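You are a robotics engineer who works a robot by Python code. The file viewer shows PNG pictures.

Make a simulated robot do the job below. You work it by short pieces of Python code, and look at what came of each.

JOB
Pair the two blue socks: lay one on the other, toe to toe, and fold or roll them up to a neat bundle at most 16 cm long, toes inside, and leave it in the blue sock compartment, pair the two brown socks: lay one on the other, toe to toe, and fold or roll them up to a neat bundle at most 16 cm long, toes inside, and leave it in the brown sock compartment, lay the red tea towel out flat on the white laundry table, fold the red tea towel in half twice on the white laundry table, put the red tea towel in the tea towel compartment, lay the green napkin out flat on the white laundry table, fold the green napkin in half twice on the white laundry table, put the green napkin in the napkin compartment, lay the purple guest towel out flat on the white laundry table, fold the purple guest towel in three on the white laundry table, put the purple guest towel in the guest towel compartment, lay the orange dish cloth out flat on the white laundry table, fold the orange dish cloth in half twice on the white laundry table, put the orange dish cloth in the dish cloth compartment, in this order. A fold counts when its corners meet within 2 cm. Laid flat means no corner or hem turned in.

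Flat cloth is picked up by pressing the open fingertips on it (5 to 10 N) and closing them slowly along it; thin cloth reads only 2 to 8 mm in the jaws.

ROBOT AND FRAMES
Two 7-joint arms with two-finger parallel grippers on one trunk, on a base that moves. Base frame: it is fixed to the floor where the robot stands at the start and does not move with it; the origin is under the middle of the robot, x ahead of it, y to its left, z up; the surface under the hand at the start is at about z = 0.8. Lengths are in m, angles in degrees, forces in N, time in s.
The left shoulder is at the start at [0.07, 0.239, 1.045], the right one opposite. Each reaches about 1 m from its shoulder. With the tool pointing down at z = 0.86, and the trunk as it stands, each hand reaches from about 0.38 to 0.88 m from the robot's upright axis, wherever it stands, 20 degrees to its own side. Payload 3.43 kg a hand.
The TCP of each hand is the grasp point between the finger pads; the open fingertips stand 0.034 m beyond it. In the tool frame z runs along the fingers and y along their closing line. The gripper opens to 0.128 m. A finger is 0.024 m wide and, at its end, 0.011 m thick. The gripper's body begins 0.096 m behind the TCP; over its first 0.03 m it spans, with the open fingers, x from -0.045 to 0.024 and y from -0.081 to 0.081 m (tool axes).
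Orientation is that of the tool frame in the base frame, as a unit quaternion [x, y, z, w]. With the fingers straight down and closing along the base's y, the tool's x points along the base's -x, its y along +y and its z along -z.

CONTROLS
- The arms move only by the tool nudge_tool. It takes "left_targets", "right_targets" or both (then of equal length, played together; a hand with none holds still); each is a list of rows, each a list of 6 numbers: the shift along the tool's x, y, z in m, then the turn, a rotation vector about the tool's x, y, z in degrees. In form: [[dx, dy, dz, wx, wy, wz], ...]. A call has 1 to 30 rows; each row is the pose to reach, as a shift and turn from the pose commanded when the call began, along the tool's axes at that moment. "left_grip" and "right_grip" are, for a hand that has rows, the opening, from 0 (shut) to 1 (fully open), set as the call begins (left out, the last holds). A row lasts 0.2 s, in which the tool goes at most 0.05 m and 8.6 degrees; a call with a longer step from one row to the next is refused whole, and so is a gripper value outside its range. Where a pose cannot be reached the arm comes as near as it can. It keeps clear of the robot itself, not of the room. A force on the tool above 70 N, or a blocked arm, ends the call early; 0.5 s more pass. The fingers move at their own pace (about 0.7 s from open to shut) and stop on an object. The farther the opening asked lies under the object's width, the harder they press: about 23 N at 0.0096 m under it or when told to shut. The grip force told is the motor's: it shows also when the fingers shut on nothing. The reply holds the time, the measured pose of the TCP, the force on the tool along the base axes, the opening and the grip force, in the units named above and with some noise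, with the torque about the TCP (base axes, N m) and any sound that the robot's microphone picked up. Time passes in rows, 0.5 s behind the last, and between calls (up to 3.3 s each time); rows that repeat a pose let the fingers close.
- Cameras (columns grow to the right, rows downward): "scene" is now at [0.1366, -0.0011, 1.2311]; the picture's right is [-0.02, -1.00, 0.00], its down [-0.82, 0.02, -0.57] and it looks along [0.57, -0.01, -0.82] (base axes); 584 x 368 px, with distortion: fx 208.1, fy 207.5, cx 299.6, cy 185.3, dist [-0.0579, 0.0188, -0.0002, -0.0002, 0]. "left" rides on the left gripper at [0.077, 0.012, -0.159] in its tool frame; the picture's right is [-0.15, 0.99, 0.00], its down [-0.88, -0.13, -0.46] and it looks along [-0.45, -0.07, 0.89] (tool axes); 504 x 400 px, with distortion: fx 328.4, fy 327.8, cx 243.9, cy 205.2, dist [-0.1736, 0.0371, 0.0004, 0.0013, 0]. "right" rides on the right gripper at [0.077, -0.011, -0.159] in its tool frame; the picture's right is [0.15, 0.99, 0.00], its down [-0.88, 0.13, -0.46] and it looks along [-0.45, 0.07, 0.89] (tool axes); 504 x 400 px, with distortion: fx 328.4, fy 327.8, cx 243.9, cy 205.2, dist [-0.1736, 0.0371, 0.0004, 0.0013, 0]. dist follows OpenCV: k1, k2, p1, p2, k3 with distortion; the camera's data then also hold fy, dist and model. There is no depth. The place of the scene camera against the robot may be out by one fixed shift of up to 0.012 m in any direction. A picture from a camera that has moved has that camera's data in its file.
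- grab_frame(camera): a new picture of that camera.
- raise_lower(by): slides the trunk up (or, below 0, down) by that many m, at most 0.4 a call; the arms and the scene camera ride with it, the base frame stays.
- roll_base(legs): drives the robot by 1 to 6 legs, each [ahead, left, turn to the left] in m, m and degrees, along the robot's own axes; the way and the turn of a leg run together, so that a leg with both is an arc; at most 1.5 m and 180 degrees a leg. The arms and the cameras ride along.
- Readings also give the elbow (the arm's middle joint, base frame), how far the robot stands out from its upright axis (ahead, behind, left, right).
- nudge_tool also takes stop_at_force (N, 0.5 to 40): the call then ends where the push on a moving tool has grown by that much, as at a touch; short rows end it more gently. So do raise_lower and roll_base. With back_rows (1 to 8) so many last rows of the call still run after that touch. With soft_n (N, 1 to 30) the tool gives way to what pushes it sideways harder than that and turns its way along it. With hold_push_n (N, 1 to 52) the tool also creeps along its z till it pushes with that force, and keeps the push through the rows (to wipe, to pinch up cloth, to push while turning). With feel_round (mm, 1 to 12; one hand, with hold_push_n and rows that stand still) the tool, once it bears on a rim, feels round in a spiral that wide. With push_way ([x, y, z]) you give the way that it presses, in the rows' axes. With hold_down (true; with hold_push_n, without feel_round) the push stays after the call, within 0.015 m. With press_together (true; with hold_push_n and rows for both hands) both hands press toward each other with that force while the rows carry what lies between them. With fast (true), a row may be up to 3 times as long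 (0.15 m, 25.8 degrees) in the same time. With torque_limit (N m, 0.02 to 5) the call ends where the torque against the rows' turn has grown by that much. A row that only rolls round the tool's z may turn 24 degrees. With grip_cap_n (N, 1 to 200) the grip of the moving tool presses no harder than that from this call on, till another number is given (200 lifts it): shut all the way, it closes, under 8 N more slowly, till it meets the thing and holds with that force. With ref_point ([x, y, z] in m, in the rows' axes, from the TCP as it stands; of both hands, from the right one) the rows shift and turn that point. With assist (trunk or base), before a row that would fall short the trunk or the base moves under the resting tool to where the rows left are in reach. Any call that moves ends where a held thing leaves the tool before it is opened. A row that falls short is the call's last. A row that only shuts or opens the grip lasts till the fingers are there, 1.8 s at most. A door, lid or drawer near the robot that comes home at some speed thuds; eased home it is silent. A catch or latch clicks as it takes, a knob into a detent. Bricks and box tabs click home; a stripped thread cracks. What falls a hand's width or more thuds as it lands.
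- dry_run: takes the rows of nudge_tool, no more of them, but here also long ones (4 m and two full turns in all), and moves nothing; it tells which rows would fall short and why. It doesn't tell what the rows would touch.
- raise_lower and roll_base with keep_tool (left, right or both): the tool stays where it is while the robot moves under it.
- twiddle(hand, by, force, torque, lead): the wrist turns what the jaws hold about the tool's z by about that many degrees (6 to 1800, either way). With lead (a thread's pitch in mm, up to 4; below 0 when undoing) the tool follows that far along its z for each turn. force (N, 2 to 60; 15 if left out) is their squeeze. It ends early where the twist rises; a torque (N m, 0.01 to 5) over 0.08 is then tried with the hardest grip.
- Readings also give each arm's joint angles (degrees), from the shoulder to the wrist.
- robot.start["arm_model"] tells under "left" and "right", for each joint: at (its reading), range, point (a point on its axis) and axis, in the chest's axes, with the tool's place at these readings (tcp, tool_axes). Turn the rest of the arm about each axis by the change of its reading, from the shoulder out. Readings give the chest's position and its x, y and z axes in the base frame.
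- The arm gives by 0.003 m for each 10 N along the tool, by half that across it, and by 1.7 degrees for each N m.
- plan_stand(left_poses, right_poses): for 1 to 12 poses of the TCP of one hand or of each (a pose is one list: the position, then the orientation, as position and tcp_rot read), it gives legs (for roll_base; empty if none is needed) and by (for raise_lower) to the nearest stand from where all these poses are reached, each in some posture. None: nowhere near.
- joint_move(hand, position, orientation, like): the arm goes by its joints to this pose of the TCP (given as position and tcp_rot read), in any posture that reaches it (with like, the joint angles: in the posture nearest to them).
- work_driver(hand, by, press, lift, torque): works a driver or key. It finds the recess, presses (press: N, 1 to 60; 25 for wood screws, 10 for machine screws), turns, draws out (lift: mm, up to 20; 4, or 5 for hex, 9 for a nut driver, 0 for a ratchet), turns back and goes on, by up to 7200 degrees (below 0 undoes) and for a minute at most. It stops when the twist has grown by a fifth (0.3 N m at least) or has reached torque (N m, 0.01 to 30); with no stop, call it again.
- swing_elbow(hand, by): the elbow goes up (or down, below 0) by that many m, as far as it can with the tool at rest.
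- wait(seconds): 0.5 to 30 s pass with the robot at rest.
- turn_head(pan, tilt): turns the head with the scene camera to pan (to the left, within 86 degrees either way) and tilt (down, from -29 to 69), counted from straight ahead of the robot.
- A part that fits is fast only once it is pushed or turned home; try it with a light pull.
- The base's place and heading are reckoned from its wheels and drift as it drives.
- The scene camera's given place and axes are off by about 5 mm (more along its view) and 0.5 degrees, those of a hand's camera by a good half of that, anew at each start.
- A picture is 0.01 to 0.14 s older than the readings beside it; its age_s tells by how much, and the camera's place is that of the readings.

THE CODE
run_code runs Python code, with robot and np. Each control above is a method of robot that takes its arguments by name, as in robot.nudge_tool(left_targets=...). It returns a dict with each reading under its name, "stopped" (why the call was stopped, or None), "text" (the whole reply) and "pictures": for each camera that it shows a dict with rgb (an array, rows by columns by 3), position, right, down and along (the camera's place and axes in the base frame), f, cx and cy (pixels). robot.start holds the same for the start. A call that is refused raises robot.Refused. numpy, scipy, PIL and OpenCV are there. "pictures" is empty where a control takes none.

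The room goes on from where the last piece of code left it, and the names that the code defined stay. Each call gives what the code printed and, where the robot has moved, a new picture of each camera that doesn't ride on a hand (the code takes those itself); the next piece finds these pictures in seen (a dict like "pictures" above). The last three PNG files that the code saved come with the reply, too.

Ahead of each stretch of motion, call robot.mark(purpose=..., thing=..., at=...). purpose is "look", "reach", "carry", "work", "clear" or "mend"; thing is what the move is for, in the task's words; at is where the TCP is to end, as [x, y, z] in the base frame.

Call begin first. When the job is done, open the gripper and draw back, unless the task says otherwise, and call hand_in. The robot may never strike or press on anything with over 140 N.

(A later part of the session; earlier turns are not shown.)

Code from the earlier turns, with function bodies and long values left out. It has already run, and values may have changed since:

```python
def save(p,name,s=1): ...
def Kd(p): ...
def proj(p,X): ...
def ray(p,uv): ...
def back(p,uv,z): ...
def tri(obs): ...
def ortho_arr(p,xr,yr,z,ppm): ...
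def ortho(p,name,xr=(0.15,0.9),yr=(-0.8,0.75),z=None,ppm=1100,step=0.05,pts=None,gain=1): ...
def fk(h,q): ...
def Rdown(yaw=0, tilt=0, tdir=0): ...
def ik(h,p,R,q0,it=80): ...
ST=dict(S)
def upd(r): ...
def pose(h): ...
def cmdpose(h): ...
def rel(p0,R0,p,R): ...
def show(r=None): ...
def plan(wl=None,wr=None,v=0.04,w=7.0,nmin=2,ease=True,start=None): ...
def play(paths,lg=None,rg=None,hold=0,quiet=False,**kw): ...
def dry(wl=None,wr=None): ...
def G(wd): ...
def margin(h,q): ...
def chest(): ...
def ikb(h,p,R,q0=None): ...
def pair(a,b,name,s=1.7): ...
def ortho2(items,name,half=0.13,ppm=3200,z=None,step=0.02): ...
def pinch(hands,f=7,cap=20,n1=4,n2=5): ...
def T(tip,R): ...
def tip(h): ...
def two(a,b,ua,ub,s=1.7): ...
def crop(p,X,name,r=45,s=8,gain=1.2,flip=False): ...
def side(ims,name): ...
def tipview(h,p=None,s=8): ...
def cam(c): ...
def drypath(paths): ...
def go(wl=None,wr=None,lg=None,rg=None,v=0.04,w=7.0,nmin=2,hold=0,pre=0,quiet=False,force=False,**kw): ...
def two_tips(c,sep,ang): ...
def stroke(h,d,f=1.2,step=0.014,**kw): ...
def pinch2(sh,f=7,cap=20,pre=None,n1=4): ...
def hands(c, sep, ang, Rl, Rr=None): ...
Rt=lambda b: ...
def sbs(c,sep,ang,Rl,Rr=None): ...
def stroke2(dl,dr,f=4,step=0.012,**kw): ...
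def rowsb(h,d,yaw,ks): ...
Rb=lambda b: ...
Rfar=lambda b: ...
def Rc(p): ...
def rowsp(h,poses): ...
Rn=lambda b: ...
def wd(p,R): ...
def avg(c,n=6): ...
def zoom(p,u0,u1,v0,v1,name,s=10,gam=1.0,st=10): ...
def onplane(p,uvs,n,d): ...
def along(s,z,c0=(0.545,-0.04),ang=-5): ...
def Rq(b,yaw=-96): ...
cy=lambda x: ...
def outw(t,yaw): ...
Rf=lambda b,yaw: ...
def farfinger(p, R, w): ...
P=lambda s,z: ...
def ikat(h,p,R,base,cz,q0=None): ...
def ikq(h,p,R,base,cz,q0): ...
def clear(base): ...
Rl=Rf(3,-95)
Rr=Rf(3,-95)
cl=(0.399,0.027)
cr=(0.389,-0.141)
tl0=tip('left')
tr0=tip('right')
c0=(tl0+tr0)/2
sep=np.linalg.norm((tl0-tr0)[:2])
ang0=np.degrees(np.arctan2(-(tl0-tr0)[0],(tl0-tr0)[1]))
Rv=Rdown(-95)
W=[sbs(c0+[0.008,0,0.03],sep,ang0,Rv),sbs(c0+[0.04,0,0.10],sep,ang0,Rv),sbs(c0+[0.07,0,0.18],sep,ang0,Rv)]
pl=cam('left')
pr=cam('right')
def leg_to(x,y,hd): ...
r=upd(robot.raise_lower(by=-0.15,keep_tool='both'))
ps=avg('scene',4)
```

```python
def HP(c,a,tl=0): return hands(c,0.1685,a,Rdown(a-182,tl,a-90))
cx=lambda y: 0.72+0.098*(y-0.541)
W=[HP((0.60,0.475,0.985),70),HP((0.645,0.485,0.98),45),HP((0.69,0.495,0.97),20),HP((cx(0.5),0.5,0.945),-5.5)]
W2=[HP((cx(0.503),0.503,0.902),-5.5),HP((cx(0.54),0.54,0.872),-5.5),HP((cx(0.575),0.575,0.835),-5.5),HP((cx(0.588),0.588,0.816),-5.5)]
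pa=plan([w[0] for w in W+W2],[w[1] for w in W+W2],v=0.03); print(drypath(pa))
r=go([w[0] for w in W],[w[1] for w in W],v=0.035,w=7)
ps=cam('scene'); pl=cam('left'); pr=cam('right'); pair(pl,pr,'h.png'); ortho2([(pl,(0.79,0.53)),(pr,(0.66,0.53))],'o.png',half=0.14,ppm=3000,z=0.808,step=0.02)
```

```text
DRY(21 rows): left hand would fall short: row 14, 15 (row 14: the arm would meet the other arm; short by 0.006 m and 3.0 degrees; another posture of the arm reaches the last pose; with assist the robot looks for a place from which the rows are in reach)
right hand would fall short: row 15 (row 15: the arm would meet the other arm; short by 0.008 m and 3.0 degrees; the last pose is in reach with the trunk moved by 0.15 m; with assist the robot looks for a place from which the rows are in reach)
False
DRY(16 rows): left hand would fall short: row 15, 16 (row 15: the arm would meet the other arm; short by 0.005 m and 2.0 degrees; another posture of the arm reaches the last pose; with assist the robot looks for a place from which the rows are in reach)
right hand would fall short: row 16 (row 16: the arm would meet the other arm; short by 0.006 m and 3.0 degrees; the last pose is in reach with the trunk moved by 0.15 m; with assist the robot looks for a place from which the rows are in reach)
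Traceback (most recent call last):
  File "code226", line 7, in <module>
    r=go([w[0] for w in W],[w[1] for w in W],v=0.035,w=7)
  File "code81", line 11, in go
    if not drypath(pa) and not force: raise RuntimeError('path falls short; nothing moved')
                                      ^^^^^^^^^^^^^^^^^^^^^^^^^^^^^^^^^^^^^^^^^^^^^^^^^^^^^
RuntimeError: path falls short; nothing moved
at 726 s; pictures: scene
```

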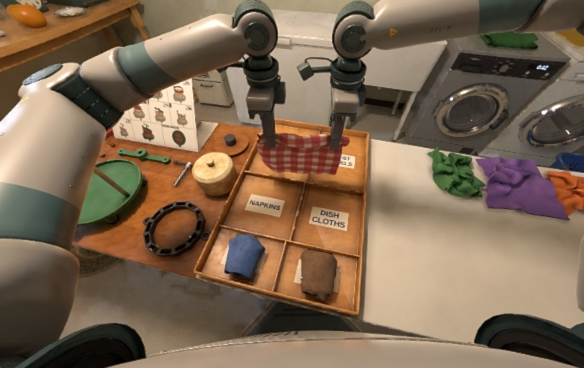

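```python
def HP(c,a,tl=0,tr=0): return hands(c,0.1685,a,Rdown(a-182,tl,a-90),Rdown(a-182,tr,a+90))
W=[HP((0.60,0.475,0.985),70,1,1),HP((0.645,0.485,0.98),45,2,2),HP((0.69,0.495,0.97),20,4,4),HP((cx(0.5),0.5,0.945),-5,5,5)]
W2=[HP((cx(0.503),0.503,0.902),-5.5,5,5),HP((cx(0.54),0.54,0.872),-5.5,5,2),HP((cx(0.575),0.575,0.835),-5.5,3,0),HP((cx(0.588),0.588,0.816),-5.5,2,-2)]
pa=plan([w[0] for w in W+W2],[w[1] for w in W+W2],v=0.03); ok=drypath(pa); print(ok)
if ok:
    r=go([w[0] for w in W],[w[1] for w in W],v=0.035,w=7)
    ps=cam('scene'); pl=cam('left'); pr=cam('right'); pair(pl,pr,'h.png'); ortho2([(pl,(0.79,0.53)),(pr,(0.66,0.53))],'o.png',half=0.14,ppm=3000,z=0.808,step=0.02)
```

```text
DRY(22 rows): right hand would fall short: row 19, 20, 21, 22 (row 19: the arm would meet the other arm; short by 0.004 m and 0.0 degrees; the last pose is in reach with the trunk moved by -0.25 m; with assist the robot looks for a place from which the rows are in reach)
False
at 726 s; pictures: scene
```

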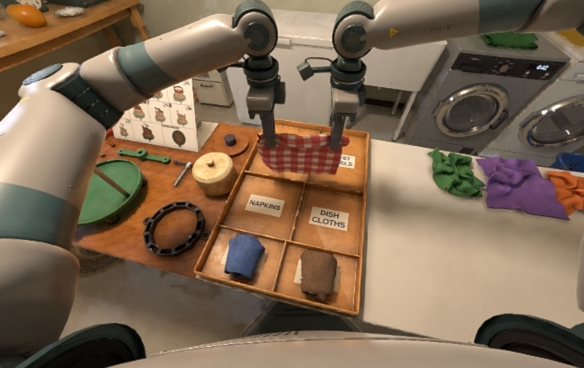

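```python
for tl,tr in((0,8),(2,8),(0,12),(4,6),(4,10)):
    W=[HP((0.60,0.475,0.985),70,0,1),HP((0.645,0.485,0.98),45,tl/3,tr/3),HP((0.69,0.495,0.97),20,tl*.7,tr*.7),HP((cx(0.5),0.5,0.945),-5,tl,tr)]
    W2=[HP((cx(0.503),0.503,0.902),-5.5,tl,tr),HP((cx(0.54),0.54,0.872),-5.5,tl,tr),HP((cx(0.575),0.575,0.835),-5.5,tl,tr),HP((cx(0.588),0.588,0.814),-5.5,tl,tr)]
    pa=plan([w[0] for w in W+W2],[w[1] for w in W+W2],v=0.03); print(tl,tr,drypath(pa))
```

```text
0 8 True
2 8 True
0 12 True
4 6 True
4 10 True
at 726 s; pictures: scene
```

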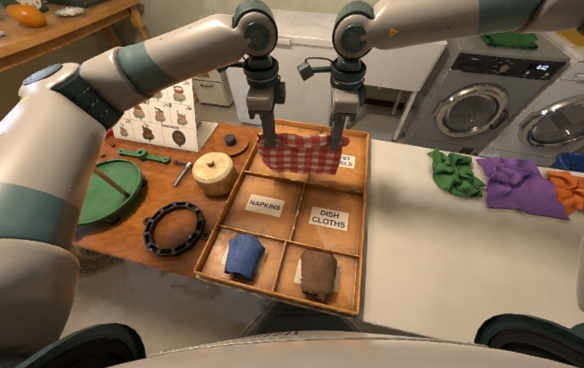

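```python
import inspect
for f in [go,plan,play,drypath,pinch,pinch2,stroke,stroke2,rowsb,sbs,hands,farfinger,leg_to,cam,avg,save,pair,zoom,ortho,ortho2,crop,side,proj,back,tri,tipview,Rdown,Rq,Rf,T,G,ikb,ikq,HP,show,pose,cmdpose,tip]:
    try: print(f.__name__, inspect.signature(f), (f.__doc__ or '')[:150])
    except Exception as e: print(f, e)
print(pose('left')[0], pose('right')[0])
p=cam('scene'); a=cam('left'); b=cam('right')
pair(a,b,'hands.png'); save(p,'scene.png')
```

```text
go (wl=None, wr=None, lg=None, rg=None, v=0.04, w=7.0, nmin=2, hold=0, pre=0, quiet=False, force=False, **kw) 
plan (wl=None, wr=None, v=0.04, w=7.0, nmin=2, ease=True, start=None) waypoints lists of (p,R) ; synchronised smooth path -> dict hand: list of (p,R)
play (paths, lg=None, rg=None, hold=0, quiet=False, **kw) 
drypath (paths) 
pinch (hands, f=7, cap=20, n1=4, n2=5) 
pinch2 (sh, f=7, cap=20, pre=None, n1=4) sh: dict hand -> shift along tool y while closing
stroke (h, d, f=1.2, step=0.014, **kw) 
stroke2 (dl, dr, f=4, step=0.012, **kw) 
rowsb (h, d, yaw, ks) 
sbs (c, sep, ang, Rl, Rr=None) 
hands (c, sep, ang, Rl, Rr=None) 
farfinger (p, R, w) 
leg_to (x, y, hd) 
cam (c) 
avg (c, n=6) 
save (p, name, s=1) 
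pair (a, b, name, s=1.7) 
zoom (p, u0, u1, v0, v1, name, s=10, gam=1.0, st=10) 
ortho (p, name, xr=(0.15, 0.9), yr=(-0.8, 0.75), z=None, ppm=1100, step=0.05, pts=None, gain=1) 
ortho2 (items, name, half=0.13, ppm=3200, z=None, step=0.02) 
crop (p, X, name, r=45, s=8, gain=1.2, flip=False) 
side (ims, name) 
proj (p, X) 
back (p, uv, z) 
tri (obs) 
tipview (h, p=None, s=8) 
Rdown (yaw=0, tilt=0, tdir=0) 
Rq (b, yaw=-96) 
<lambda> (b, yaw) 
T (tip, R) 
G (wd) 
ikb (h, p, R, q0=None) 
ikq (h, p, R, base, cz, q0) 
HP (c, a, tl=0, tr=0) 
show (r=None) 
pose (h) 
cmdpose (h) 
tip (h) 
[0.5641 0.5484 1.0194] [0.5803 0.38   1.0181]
at 726 s; pictures: hands.png, scene.png
```

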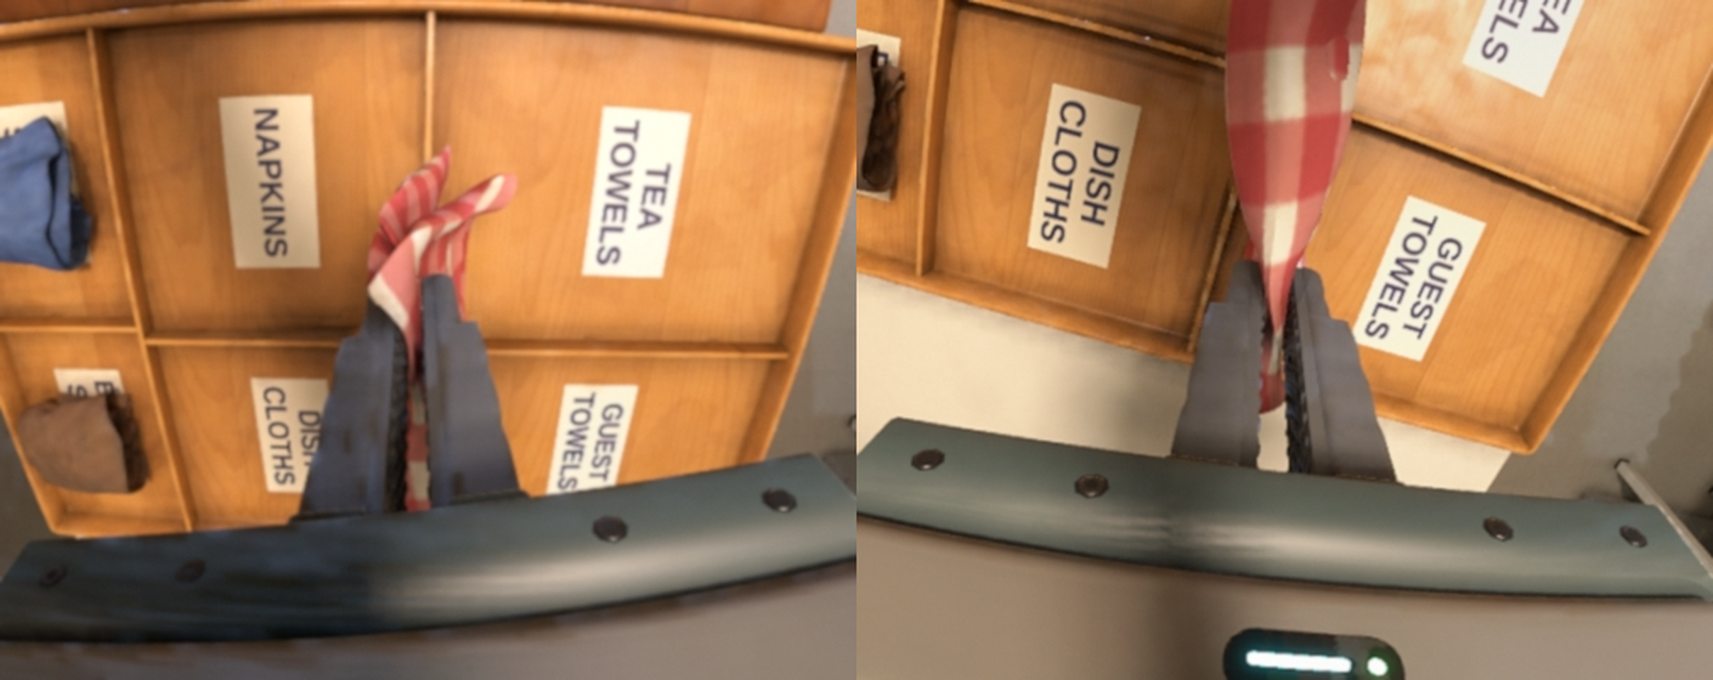

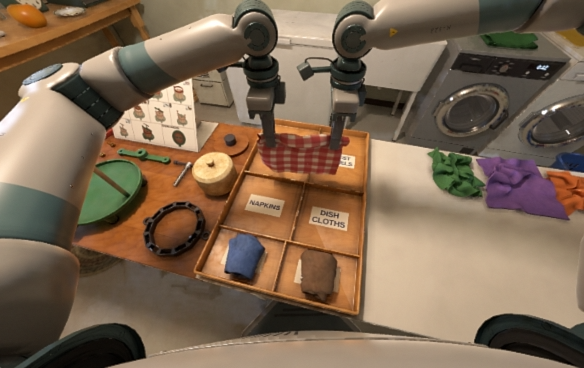

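```python
tl,tr=0,8
W=[HP((0.60,0.475,0.985),70,0,1),HP((0.645,0.485,0.98),45,tl/3,tr/3),HP((0.69,0.495,0.97),20,tl*.7,tr*.7),HP((cx(0.5),0.5,0.945),-5,tl,tr)]
print(type(W[0]), len(W[0]))
robot.mark(purpose='carry',thing='red tea towel',at=[0.72,0.5,0.98])
r=go([w[0] for w in W],[w[1] for w in W],v=0.03,w=6.5)
p=cam('scene'); a=cam('left'); b=cam('right')
pair(a,b,'hands.png'); save(p,'scene.png',2)
```

```text
<class 'tuple'> 2
t 730.6 stopped: None | chest [0.0293, 0.3904, 1.206] base [0.0219, 0.3873, 8.5]
  left [0.8008, 0.4927, 0.9783] q [0.998, -0.057, 0.002, -0.002] F [-0.8, 0.3, 0.5] w 0.0068 gf 11.4 J [89.0, -4.5, -82.5, 34.6, 82.6, -93.2, -156.2]
  right [0.6303, 0.5008, 0.9779] q [0.996, -0.059, 0.003, -0.071] F [0.5, 0.2, 0.3] w 0.0082 gf 22.6 J [109.3, 12.0, -116.9, 92.1, -70.0, 59.6, 86.8]
  >> left joints allow a turn about the tool's z of: [10.0, -330.0] / right joints allow a turn about the tool's z of: [110.0, -30.0]
at 731 s; pictures: scene, hands.png, scene.png
```

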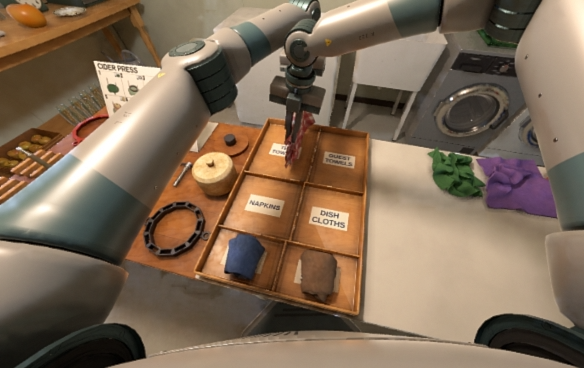

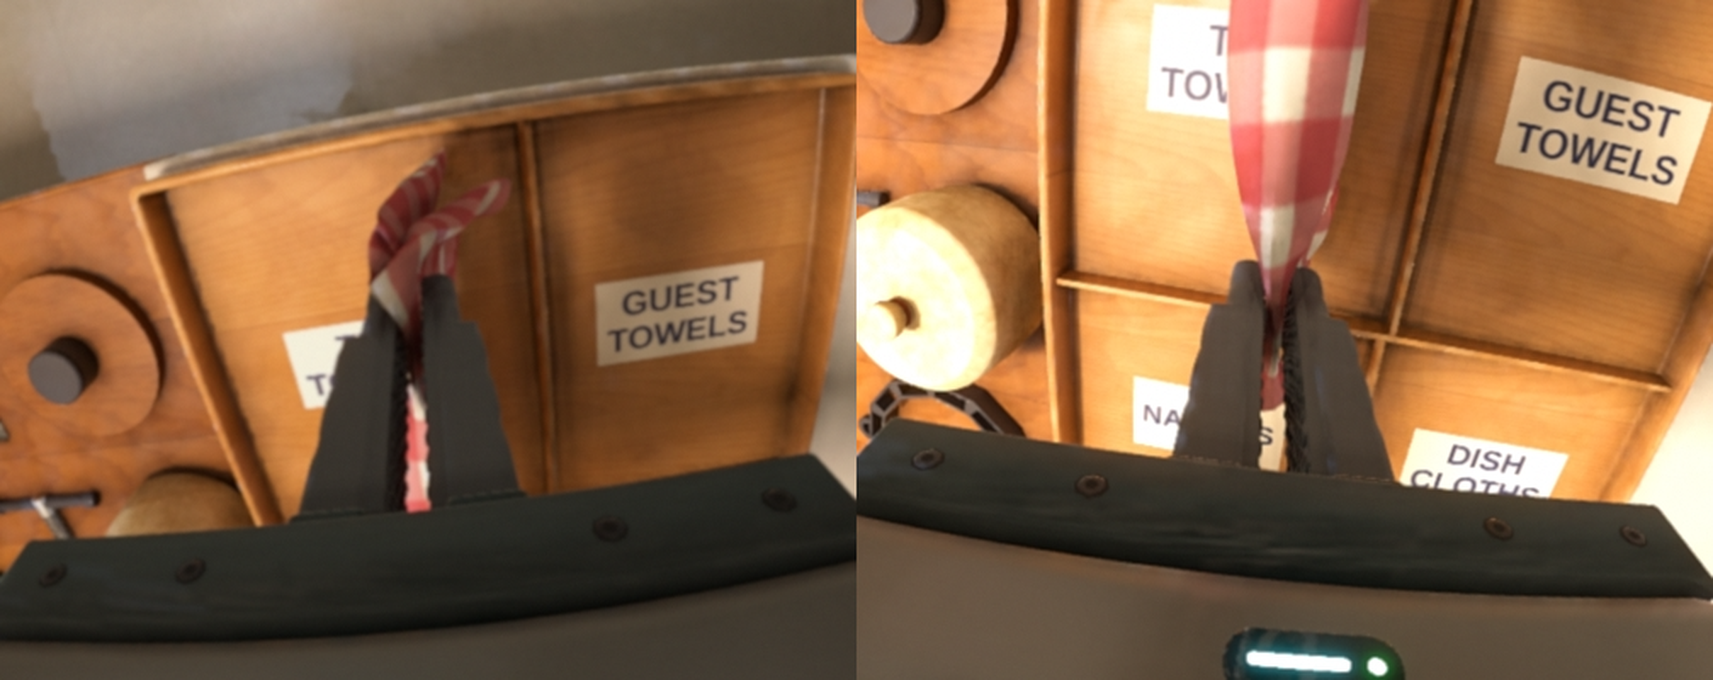

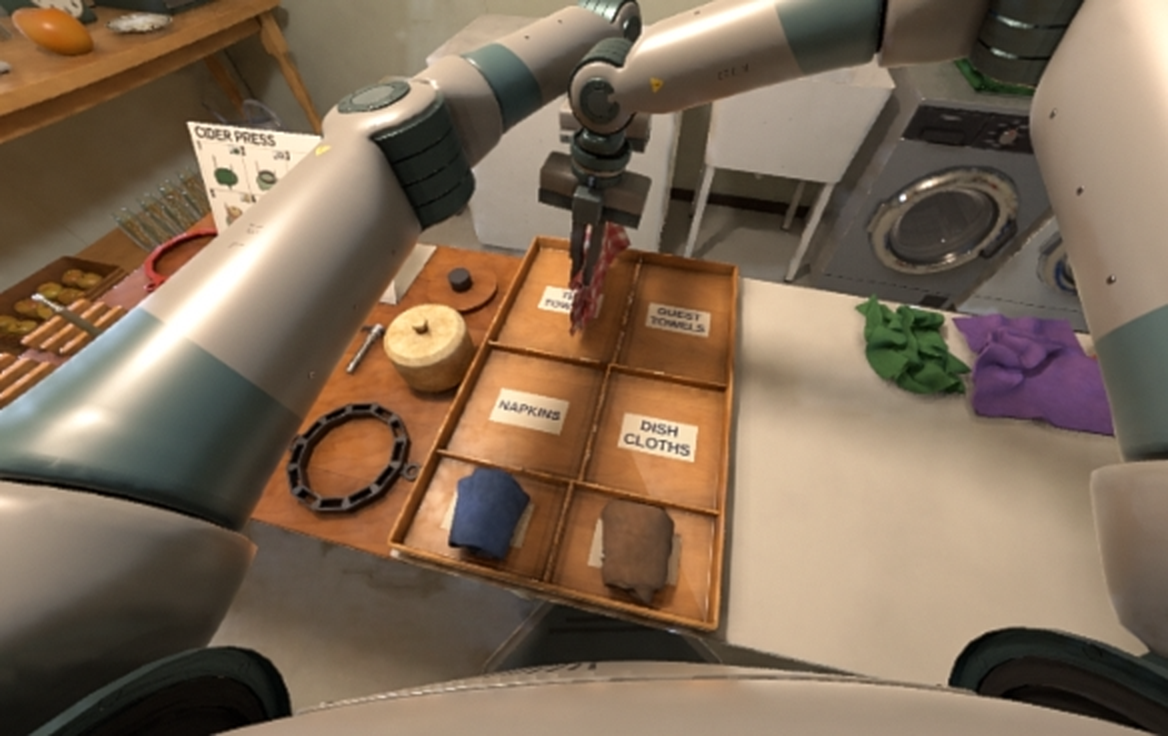

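```python
a=avg('left',4); b=avg('right',4)
ortho(a,'oa.png',xr=(0.55,0.92),yr=(0.36,0.72),z=0.808,ppm=2200,step=0.02)
ortho(b,'ob.png',xr=(0.52,0.85),yr=(0.36,0.72),z=0.808,ppm=2200,step=0.02)
zoom(a,180,330,60,230,'z.png',s=6)
```

```text
at 731 s; pictures: oa.png, ob.png, z.png
```

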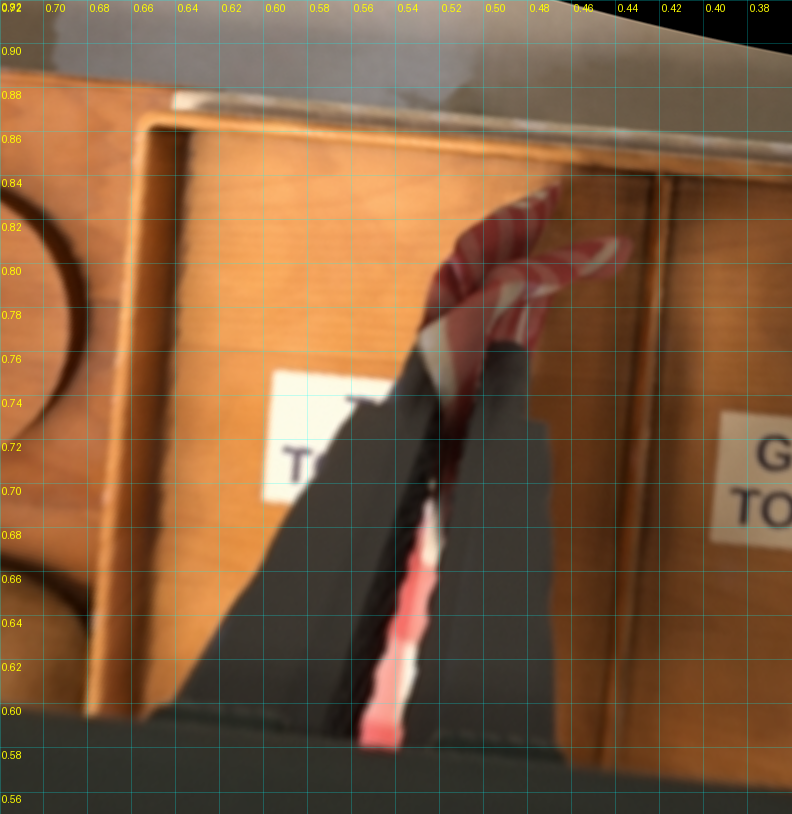

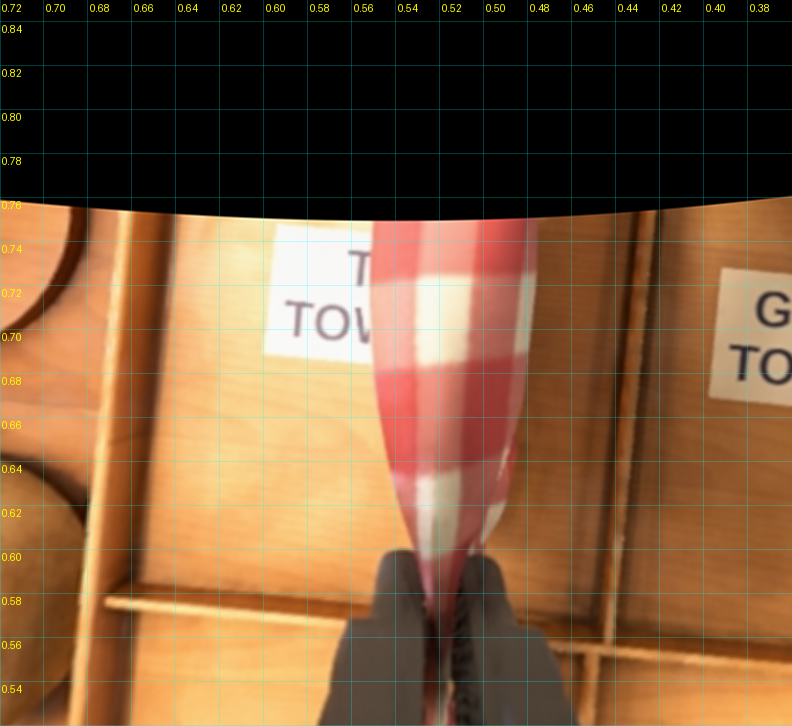

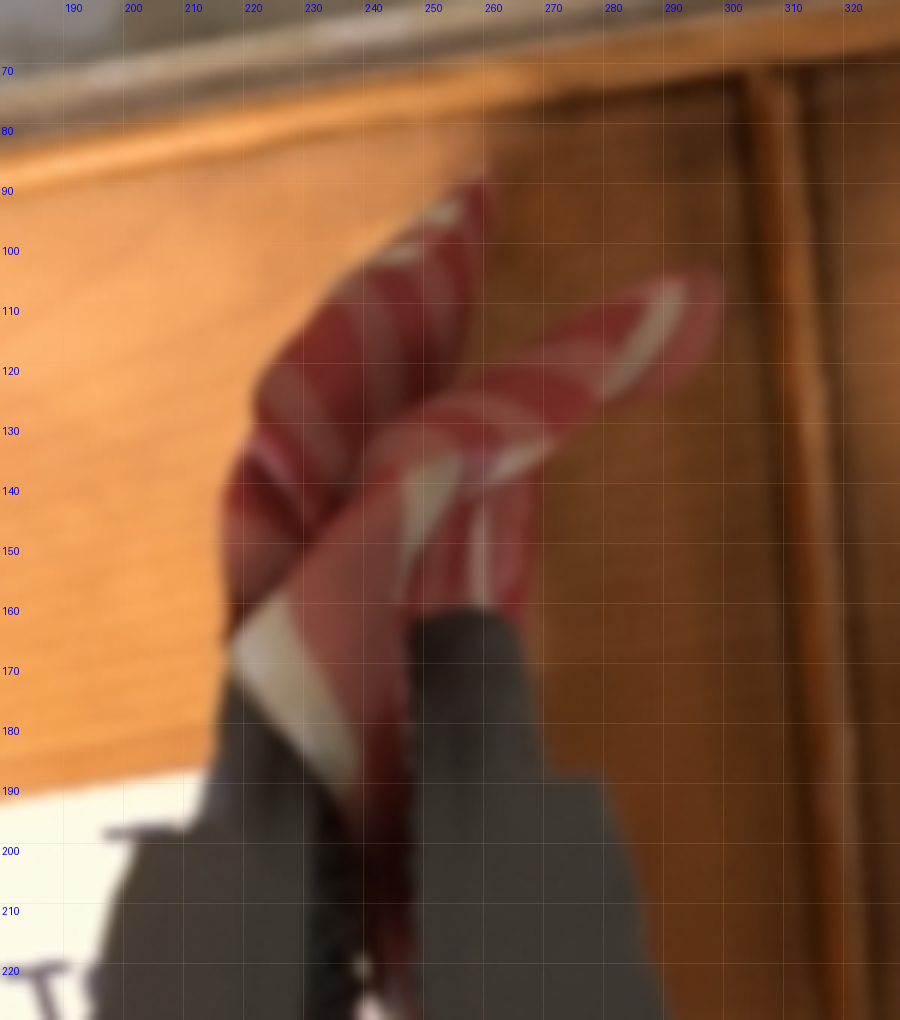

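```python
cx=lambda y:0.715+0.098*(y-0.541)
W2=[HP((cx(y),y,z),-5.5,tl,tr) for (y,z) in [(0.505,0.902),(0.542,0.872),(0.578,0.840),(0.596,0.819)]]
robot.mark(purpose='carry',thing='red tea towel',at=[0.72,0.596,0.853])
r=go([w[0] for w in W2],[w[1] for w in W2],v=0.018,w=6.5)
p=cam('scene'); a=cam('left'); b=cam('right')
pair(a,b,'hands.png'); zoom(p,230,380,100,220,'z.png',s=7)
```

```text
t 733.3 stopped: None | chest [0.029, 0.3896, 1.2068] base [0.0219, 0.3873, 8.5]
  left [0.8035, 0.5883, 0.8535] q [0.998, -0.068, -0.003, 0.002] F [-1.0, 0.0, 2.0] w 0.0068 gf 11.2 J [79.7, 2.1, -84.0, 32.2, 79.9, -84.3, -166.1]
  right [0.6386, 0.6024, 0.8557] q [0.995, -0.069, 0.003, -0.066] F [1.6, -0.3, 5.1] w 0.0085 gf 22.7 J [96.2, -3.3, -120.2, 72.7, -73.0, 55.5, 86.3]
  >> left joints allow a turn about the tool's z of: [0.0, -250.0] / right joints allow a turn about the tool's z of: [100.0, -260.0]
at 733 s; pictures: scene, hands.png, z.png
```

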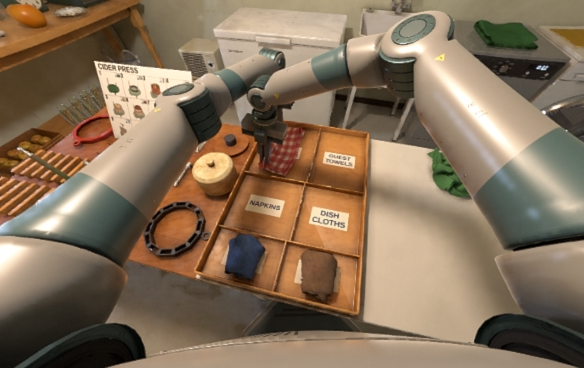

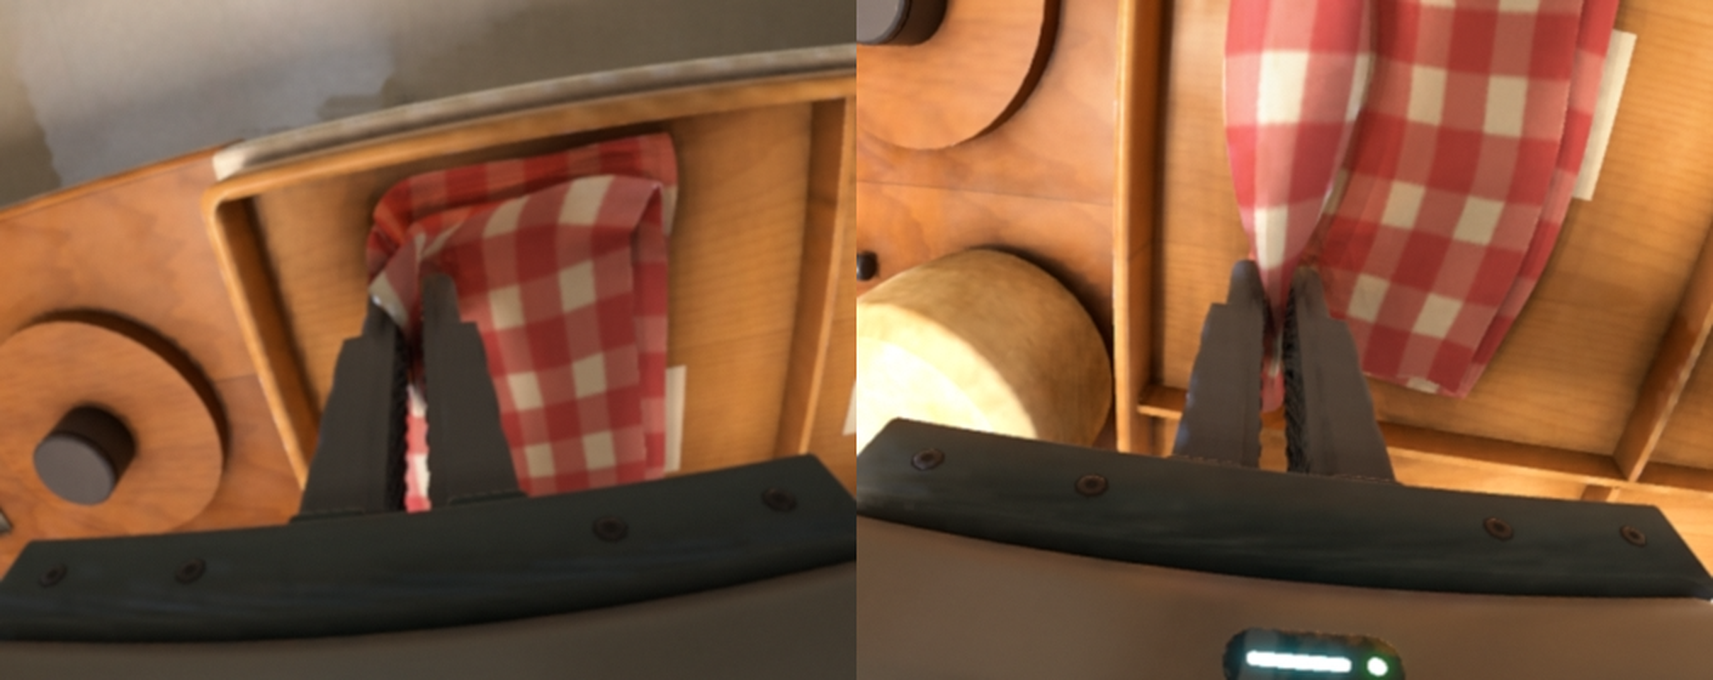

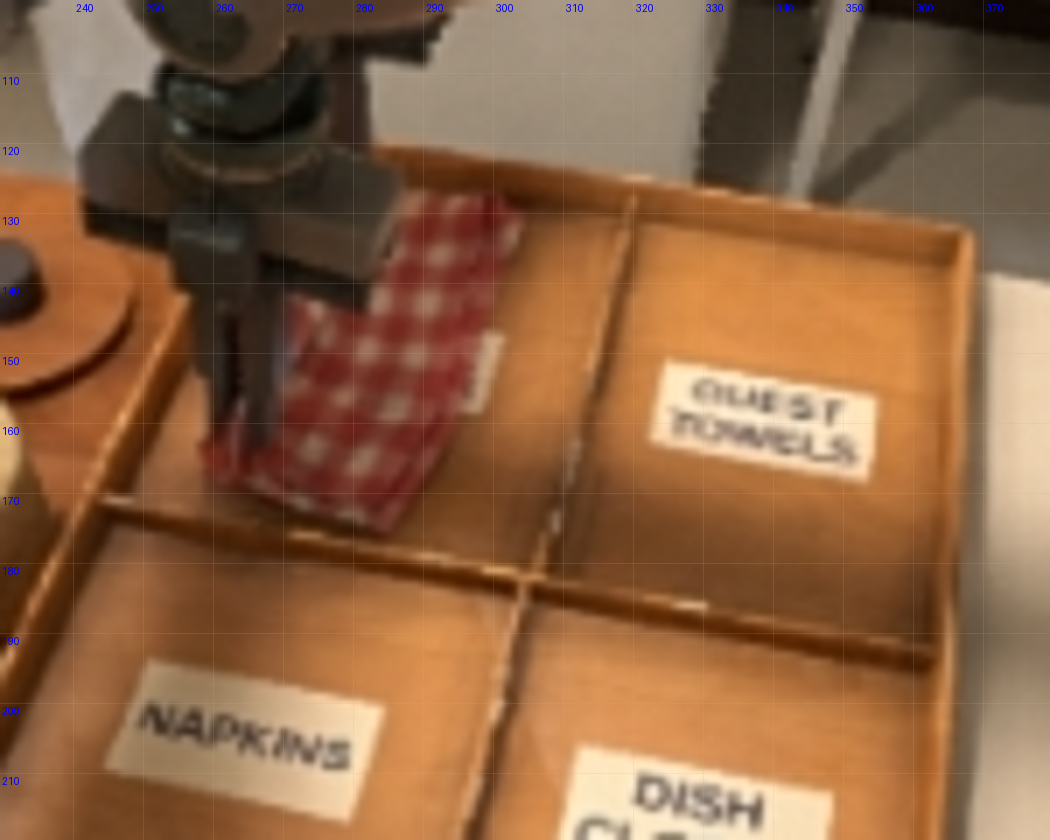

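```python
a=avg('left',4); b=avg('right',4)
ortho(a,'oa.png',xr=(0.68,0.89),yr=(0.42,0.68),z=0.815,ppm=3400,step=0.02)
ortho(b,'ob.png',xr=(0.54,0.74),yr=(0.42,0.68),z=0.815,ppm=3400,step=0.02)
zoom(a,200,420,60,230,'z.png',s=5,gam=0.8)
```

```text
at 733 s; pictures: oa.png, ob.png, z.png
```

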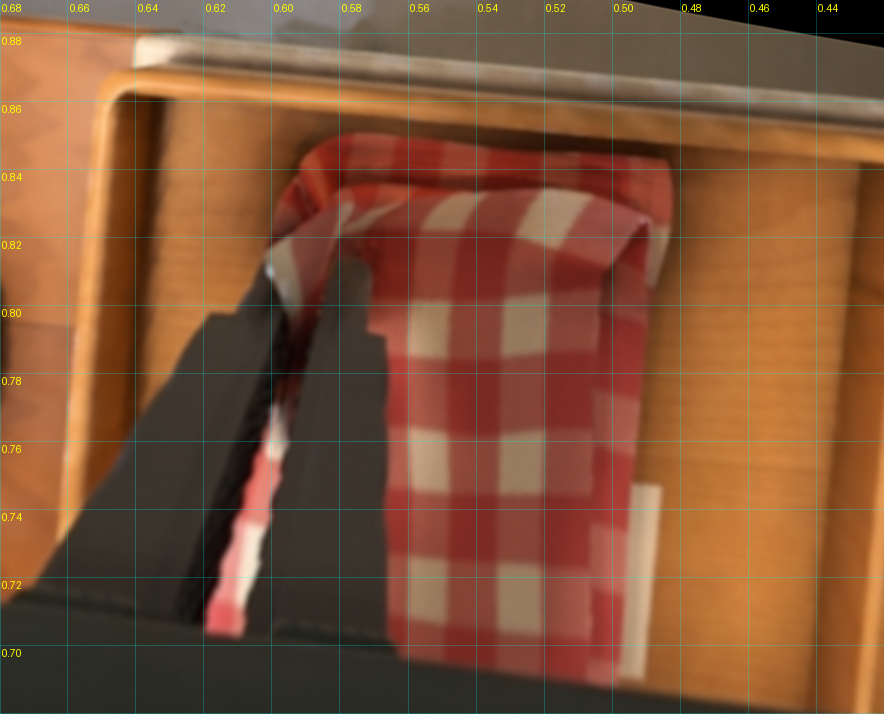

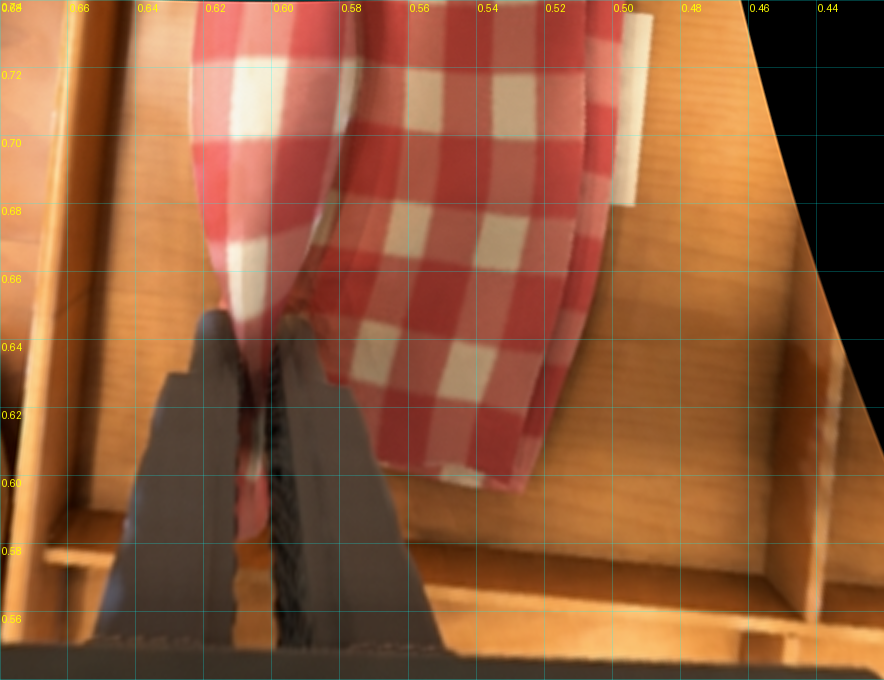

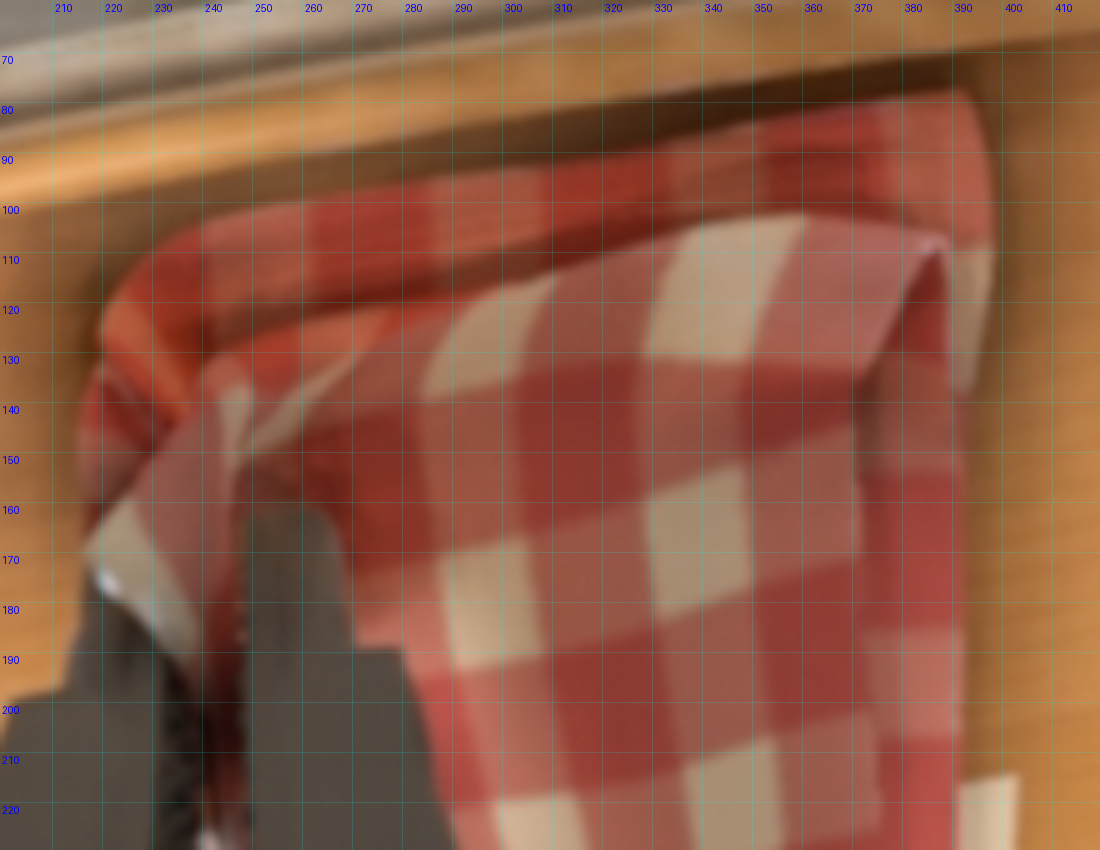

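```python
robot.mark(purpose='carry',thing='red tea towel',at=[0.72,0.572,0.85])
d=np.array([-0.098*0.024,-0.024])
ks=[0.35,0.7,1,1,1]
rl=rowsb('left',d,0,ks); rr=rowsb('right',d,0,ks)
print(np.round(rl,4),np.round(rr,4))
r=robot.nudge_tool(left_targets=rl,right_targets=rr,left_grip=G(0.06),right_grip=G(0.06),hold_push_n=3)
upd(r); show(r)
p=cam('scene'); a=cam('left'); b=cam('right')
pair(a,b,'hands.png'); zoom(p,230,380,100,220,'z.png',s=7)
```

```text
[[0.0003 0.0084 0.     0.     0.     0.    ]
 [0.0006 0.0169 0.0001 0.     0.     0.    ]
 [0.0009 0.0241 0.0001 0.     0.     0.    ]
 [0.0009 0.0241 0.0001 0.     0.     0.    ]
 [0.0009 0.0241 0.0001 0.     0.     0.    ]] [[ 0.0003  0.0084 -0.0011  0.      0.      0.    ]
 [ 0.0007  0.0167 -0.0022  0.      0.      0.    ]
 [ 0.001   0.0239 -0.0032  0.      0.      0.    ]
 [ 0.001   0.0239 -0.0032  0.      0.      0.    ]
 [ 0.001   0.0239 -0.0032  0.      0.      0.    ]]
t 734.6 stopped: None | chest [0.0284, 0.39, 1.2063] base [0.0219, 0.3873, 8.5]
  left [0.8027, 0.5662, 0.8505] q [0.998, -0.066, -0.004, 0.001] F [0.7, -0.8, -0.2] w 0.0599 gf 0.2 J [79.3, 0.3, -83.7, 32.1, 79.3, -84.4, -164.3]
  right [0.6363, 0.5773, 0.8512] q [0.995, -0.067, 0.0, -0.071] F [-0.2, 0.7, 0.4] w 0.0594 gf 0.1 J [96.9, 0.0, -121.0, 77.5, -74.4, 53.5, 87.7]
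  >> left joints allow a turn about the tool's z of: [0.0, -330.0] / right joints allow a turn about the tool's z of: [100.0, -260.0]
at 735 s; pictures: scene, hands.png, z.png
```

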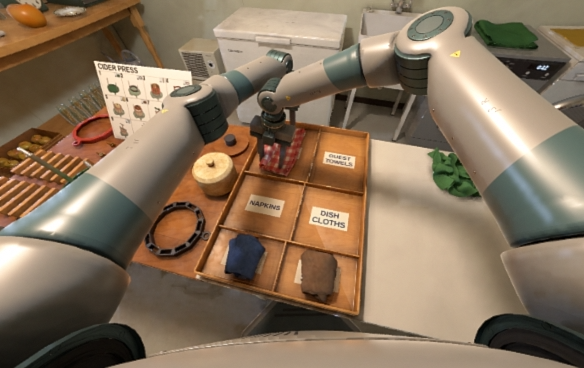

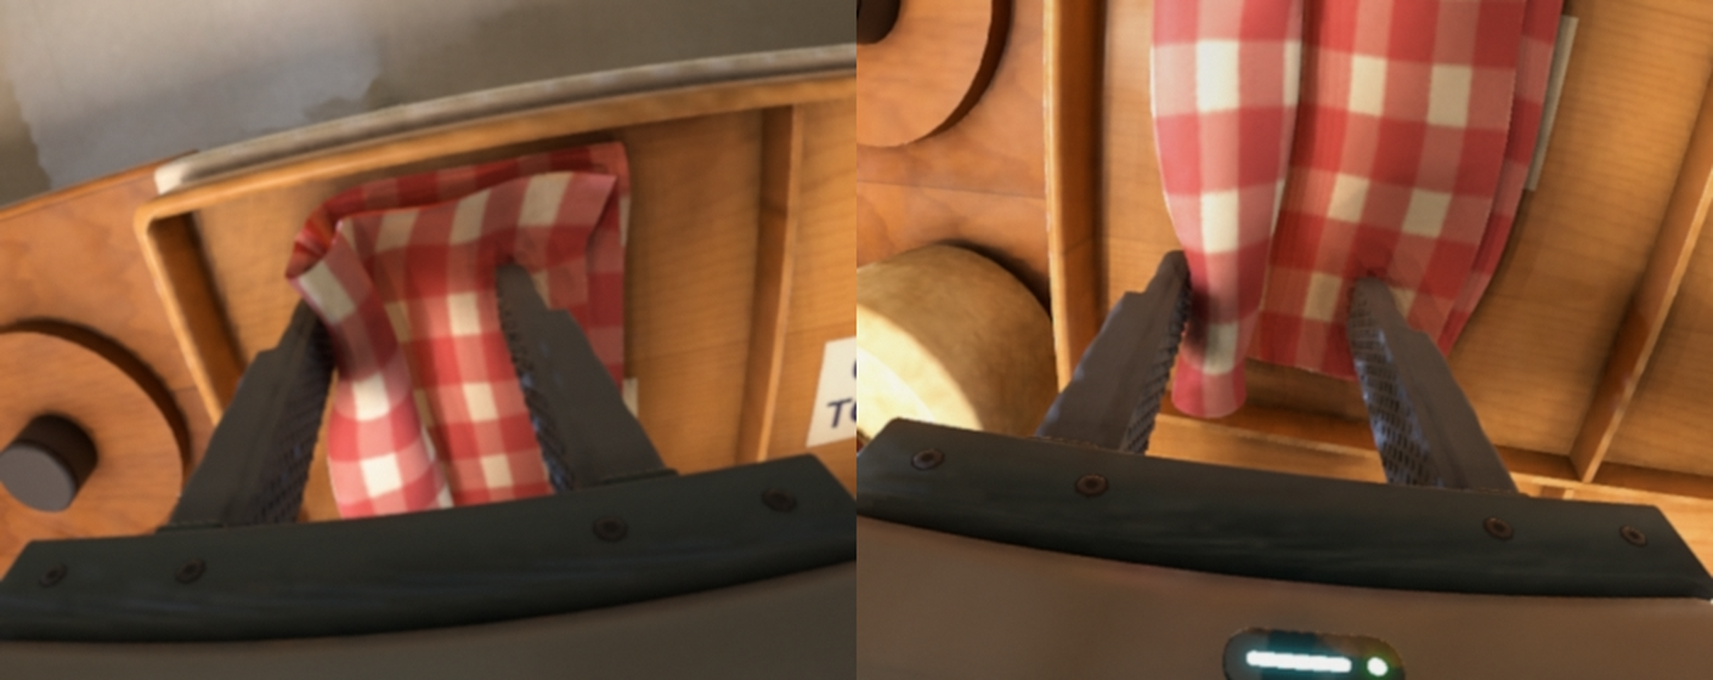

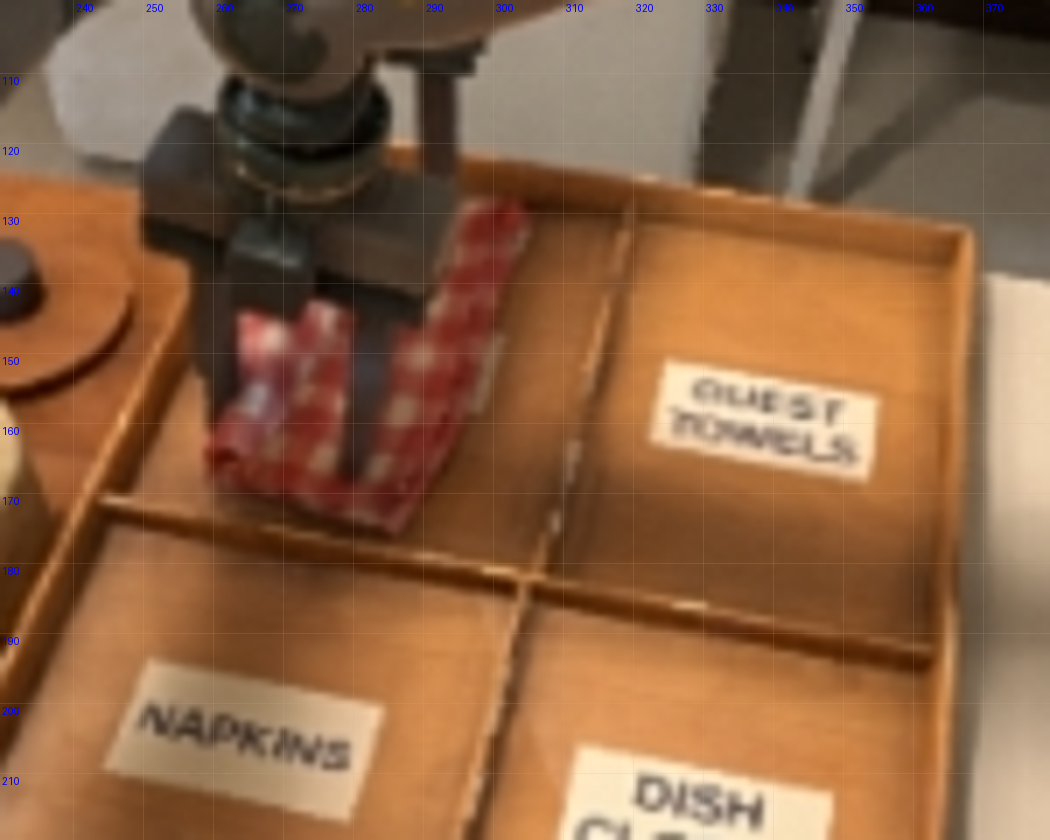

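```python
robot.mark(purpose='work',thing='red tea towel',at=[0.72,0.548,0.847])
rows=[[0,0,0.002,0,0,0]]*4
r=robot.nudge_tool(left_targets=rows,right_targets=rows,hold_push_n=4); upd(r); show(r)
print(r.get('left',{}).get('torque') if isinstance(r.get('left'),dict) else [k for k in r])
```

```text
t 735.6 stopped: None | chest [0.0278, 0.3901, 1.2076] base [0.0219, 0.3873, 8.5]
  left [0.8007, 0.5641, 0.8422] q [0.998, -0.066, -0.003, 0.002] F [-0.5, 0.5, 3.7] w 0.0601 gf 0.1 J [78.8, -0.2, -83.6, 31.0, 79.0, -83.8, -165.0]
  right [0.6361, 0.5777, 0.8504] q [0.996, -0.067, 0.001, -0.066] F [0.6, -0.3, 3.6] w 0.0594 gf 0.0 J [96.6, -0.5, -121.1, 76.8, -74.3, 54.0, 87.4]
  >> left joints allow a turn about the tool's z of: [0.0, -270.0] / right joints allow a turn about the tool's z of: [90.0, -260.0]
['stopped', 'text', 't', 'left_position', 'left_tcp_rot', 'left_contact_force', 'left_mean force', 'left_torque', 'left_width', 'left_finger_force', 'left_joint angles', 'left_elbow', 'right_position', 'right_tcp_rot', 'right_contact_force', 'right_mean force', 'right_torque', 'right_width', 'right_finger_force', 'right_joint angles', 'right_elbow', "left joints allow a turn about the tool's z of", "right joints allow a turn about the tool's z of", 'trunk travel left (down, up)', 'robot x, y, heading', 'stands out', 'chest position', 'chest axes', 'head pan, tilt', 'pictures']
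at 736 s; pictures: scene
```

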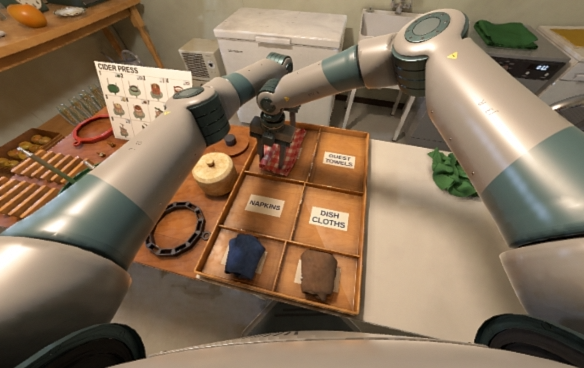

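```python
for h in ['left','right']: print(h, r[h+'_mean force'], r[h+'_torque'], tip(h), cmdpose(h)[0])
a=avg('left',4); b=avg('right',4); p=avg('scene',4)
pair(a,b,'hands.png'); zoom(p,240,320,130,190,'z.png',s=13)
```

```text
left [0.39, 0.67, 1.21] [-0.09, -0.02, -0.03] [0.80048751 0.56397778 0.80820088] [0.80077153 0.56402301 0.84109023]
right [0.25, -0.51, 4.84] [-0.17, -0.02, 0.02] [0.63646811 0.58216165 0.81669602] [0.63601585 0.57781589 0.84932447]
at 736 s; pictures: hands.png, z.png
```

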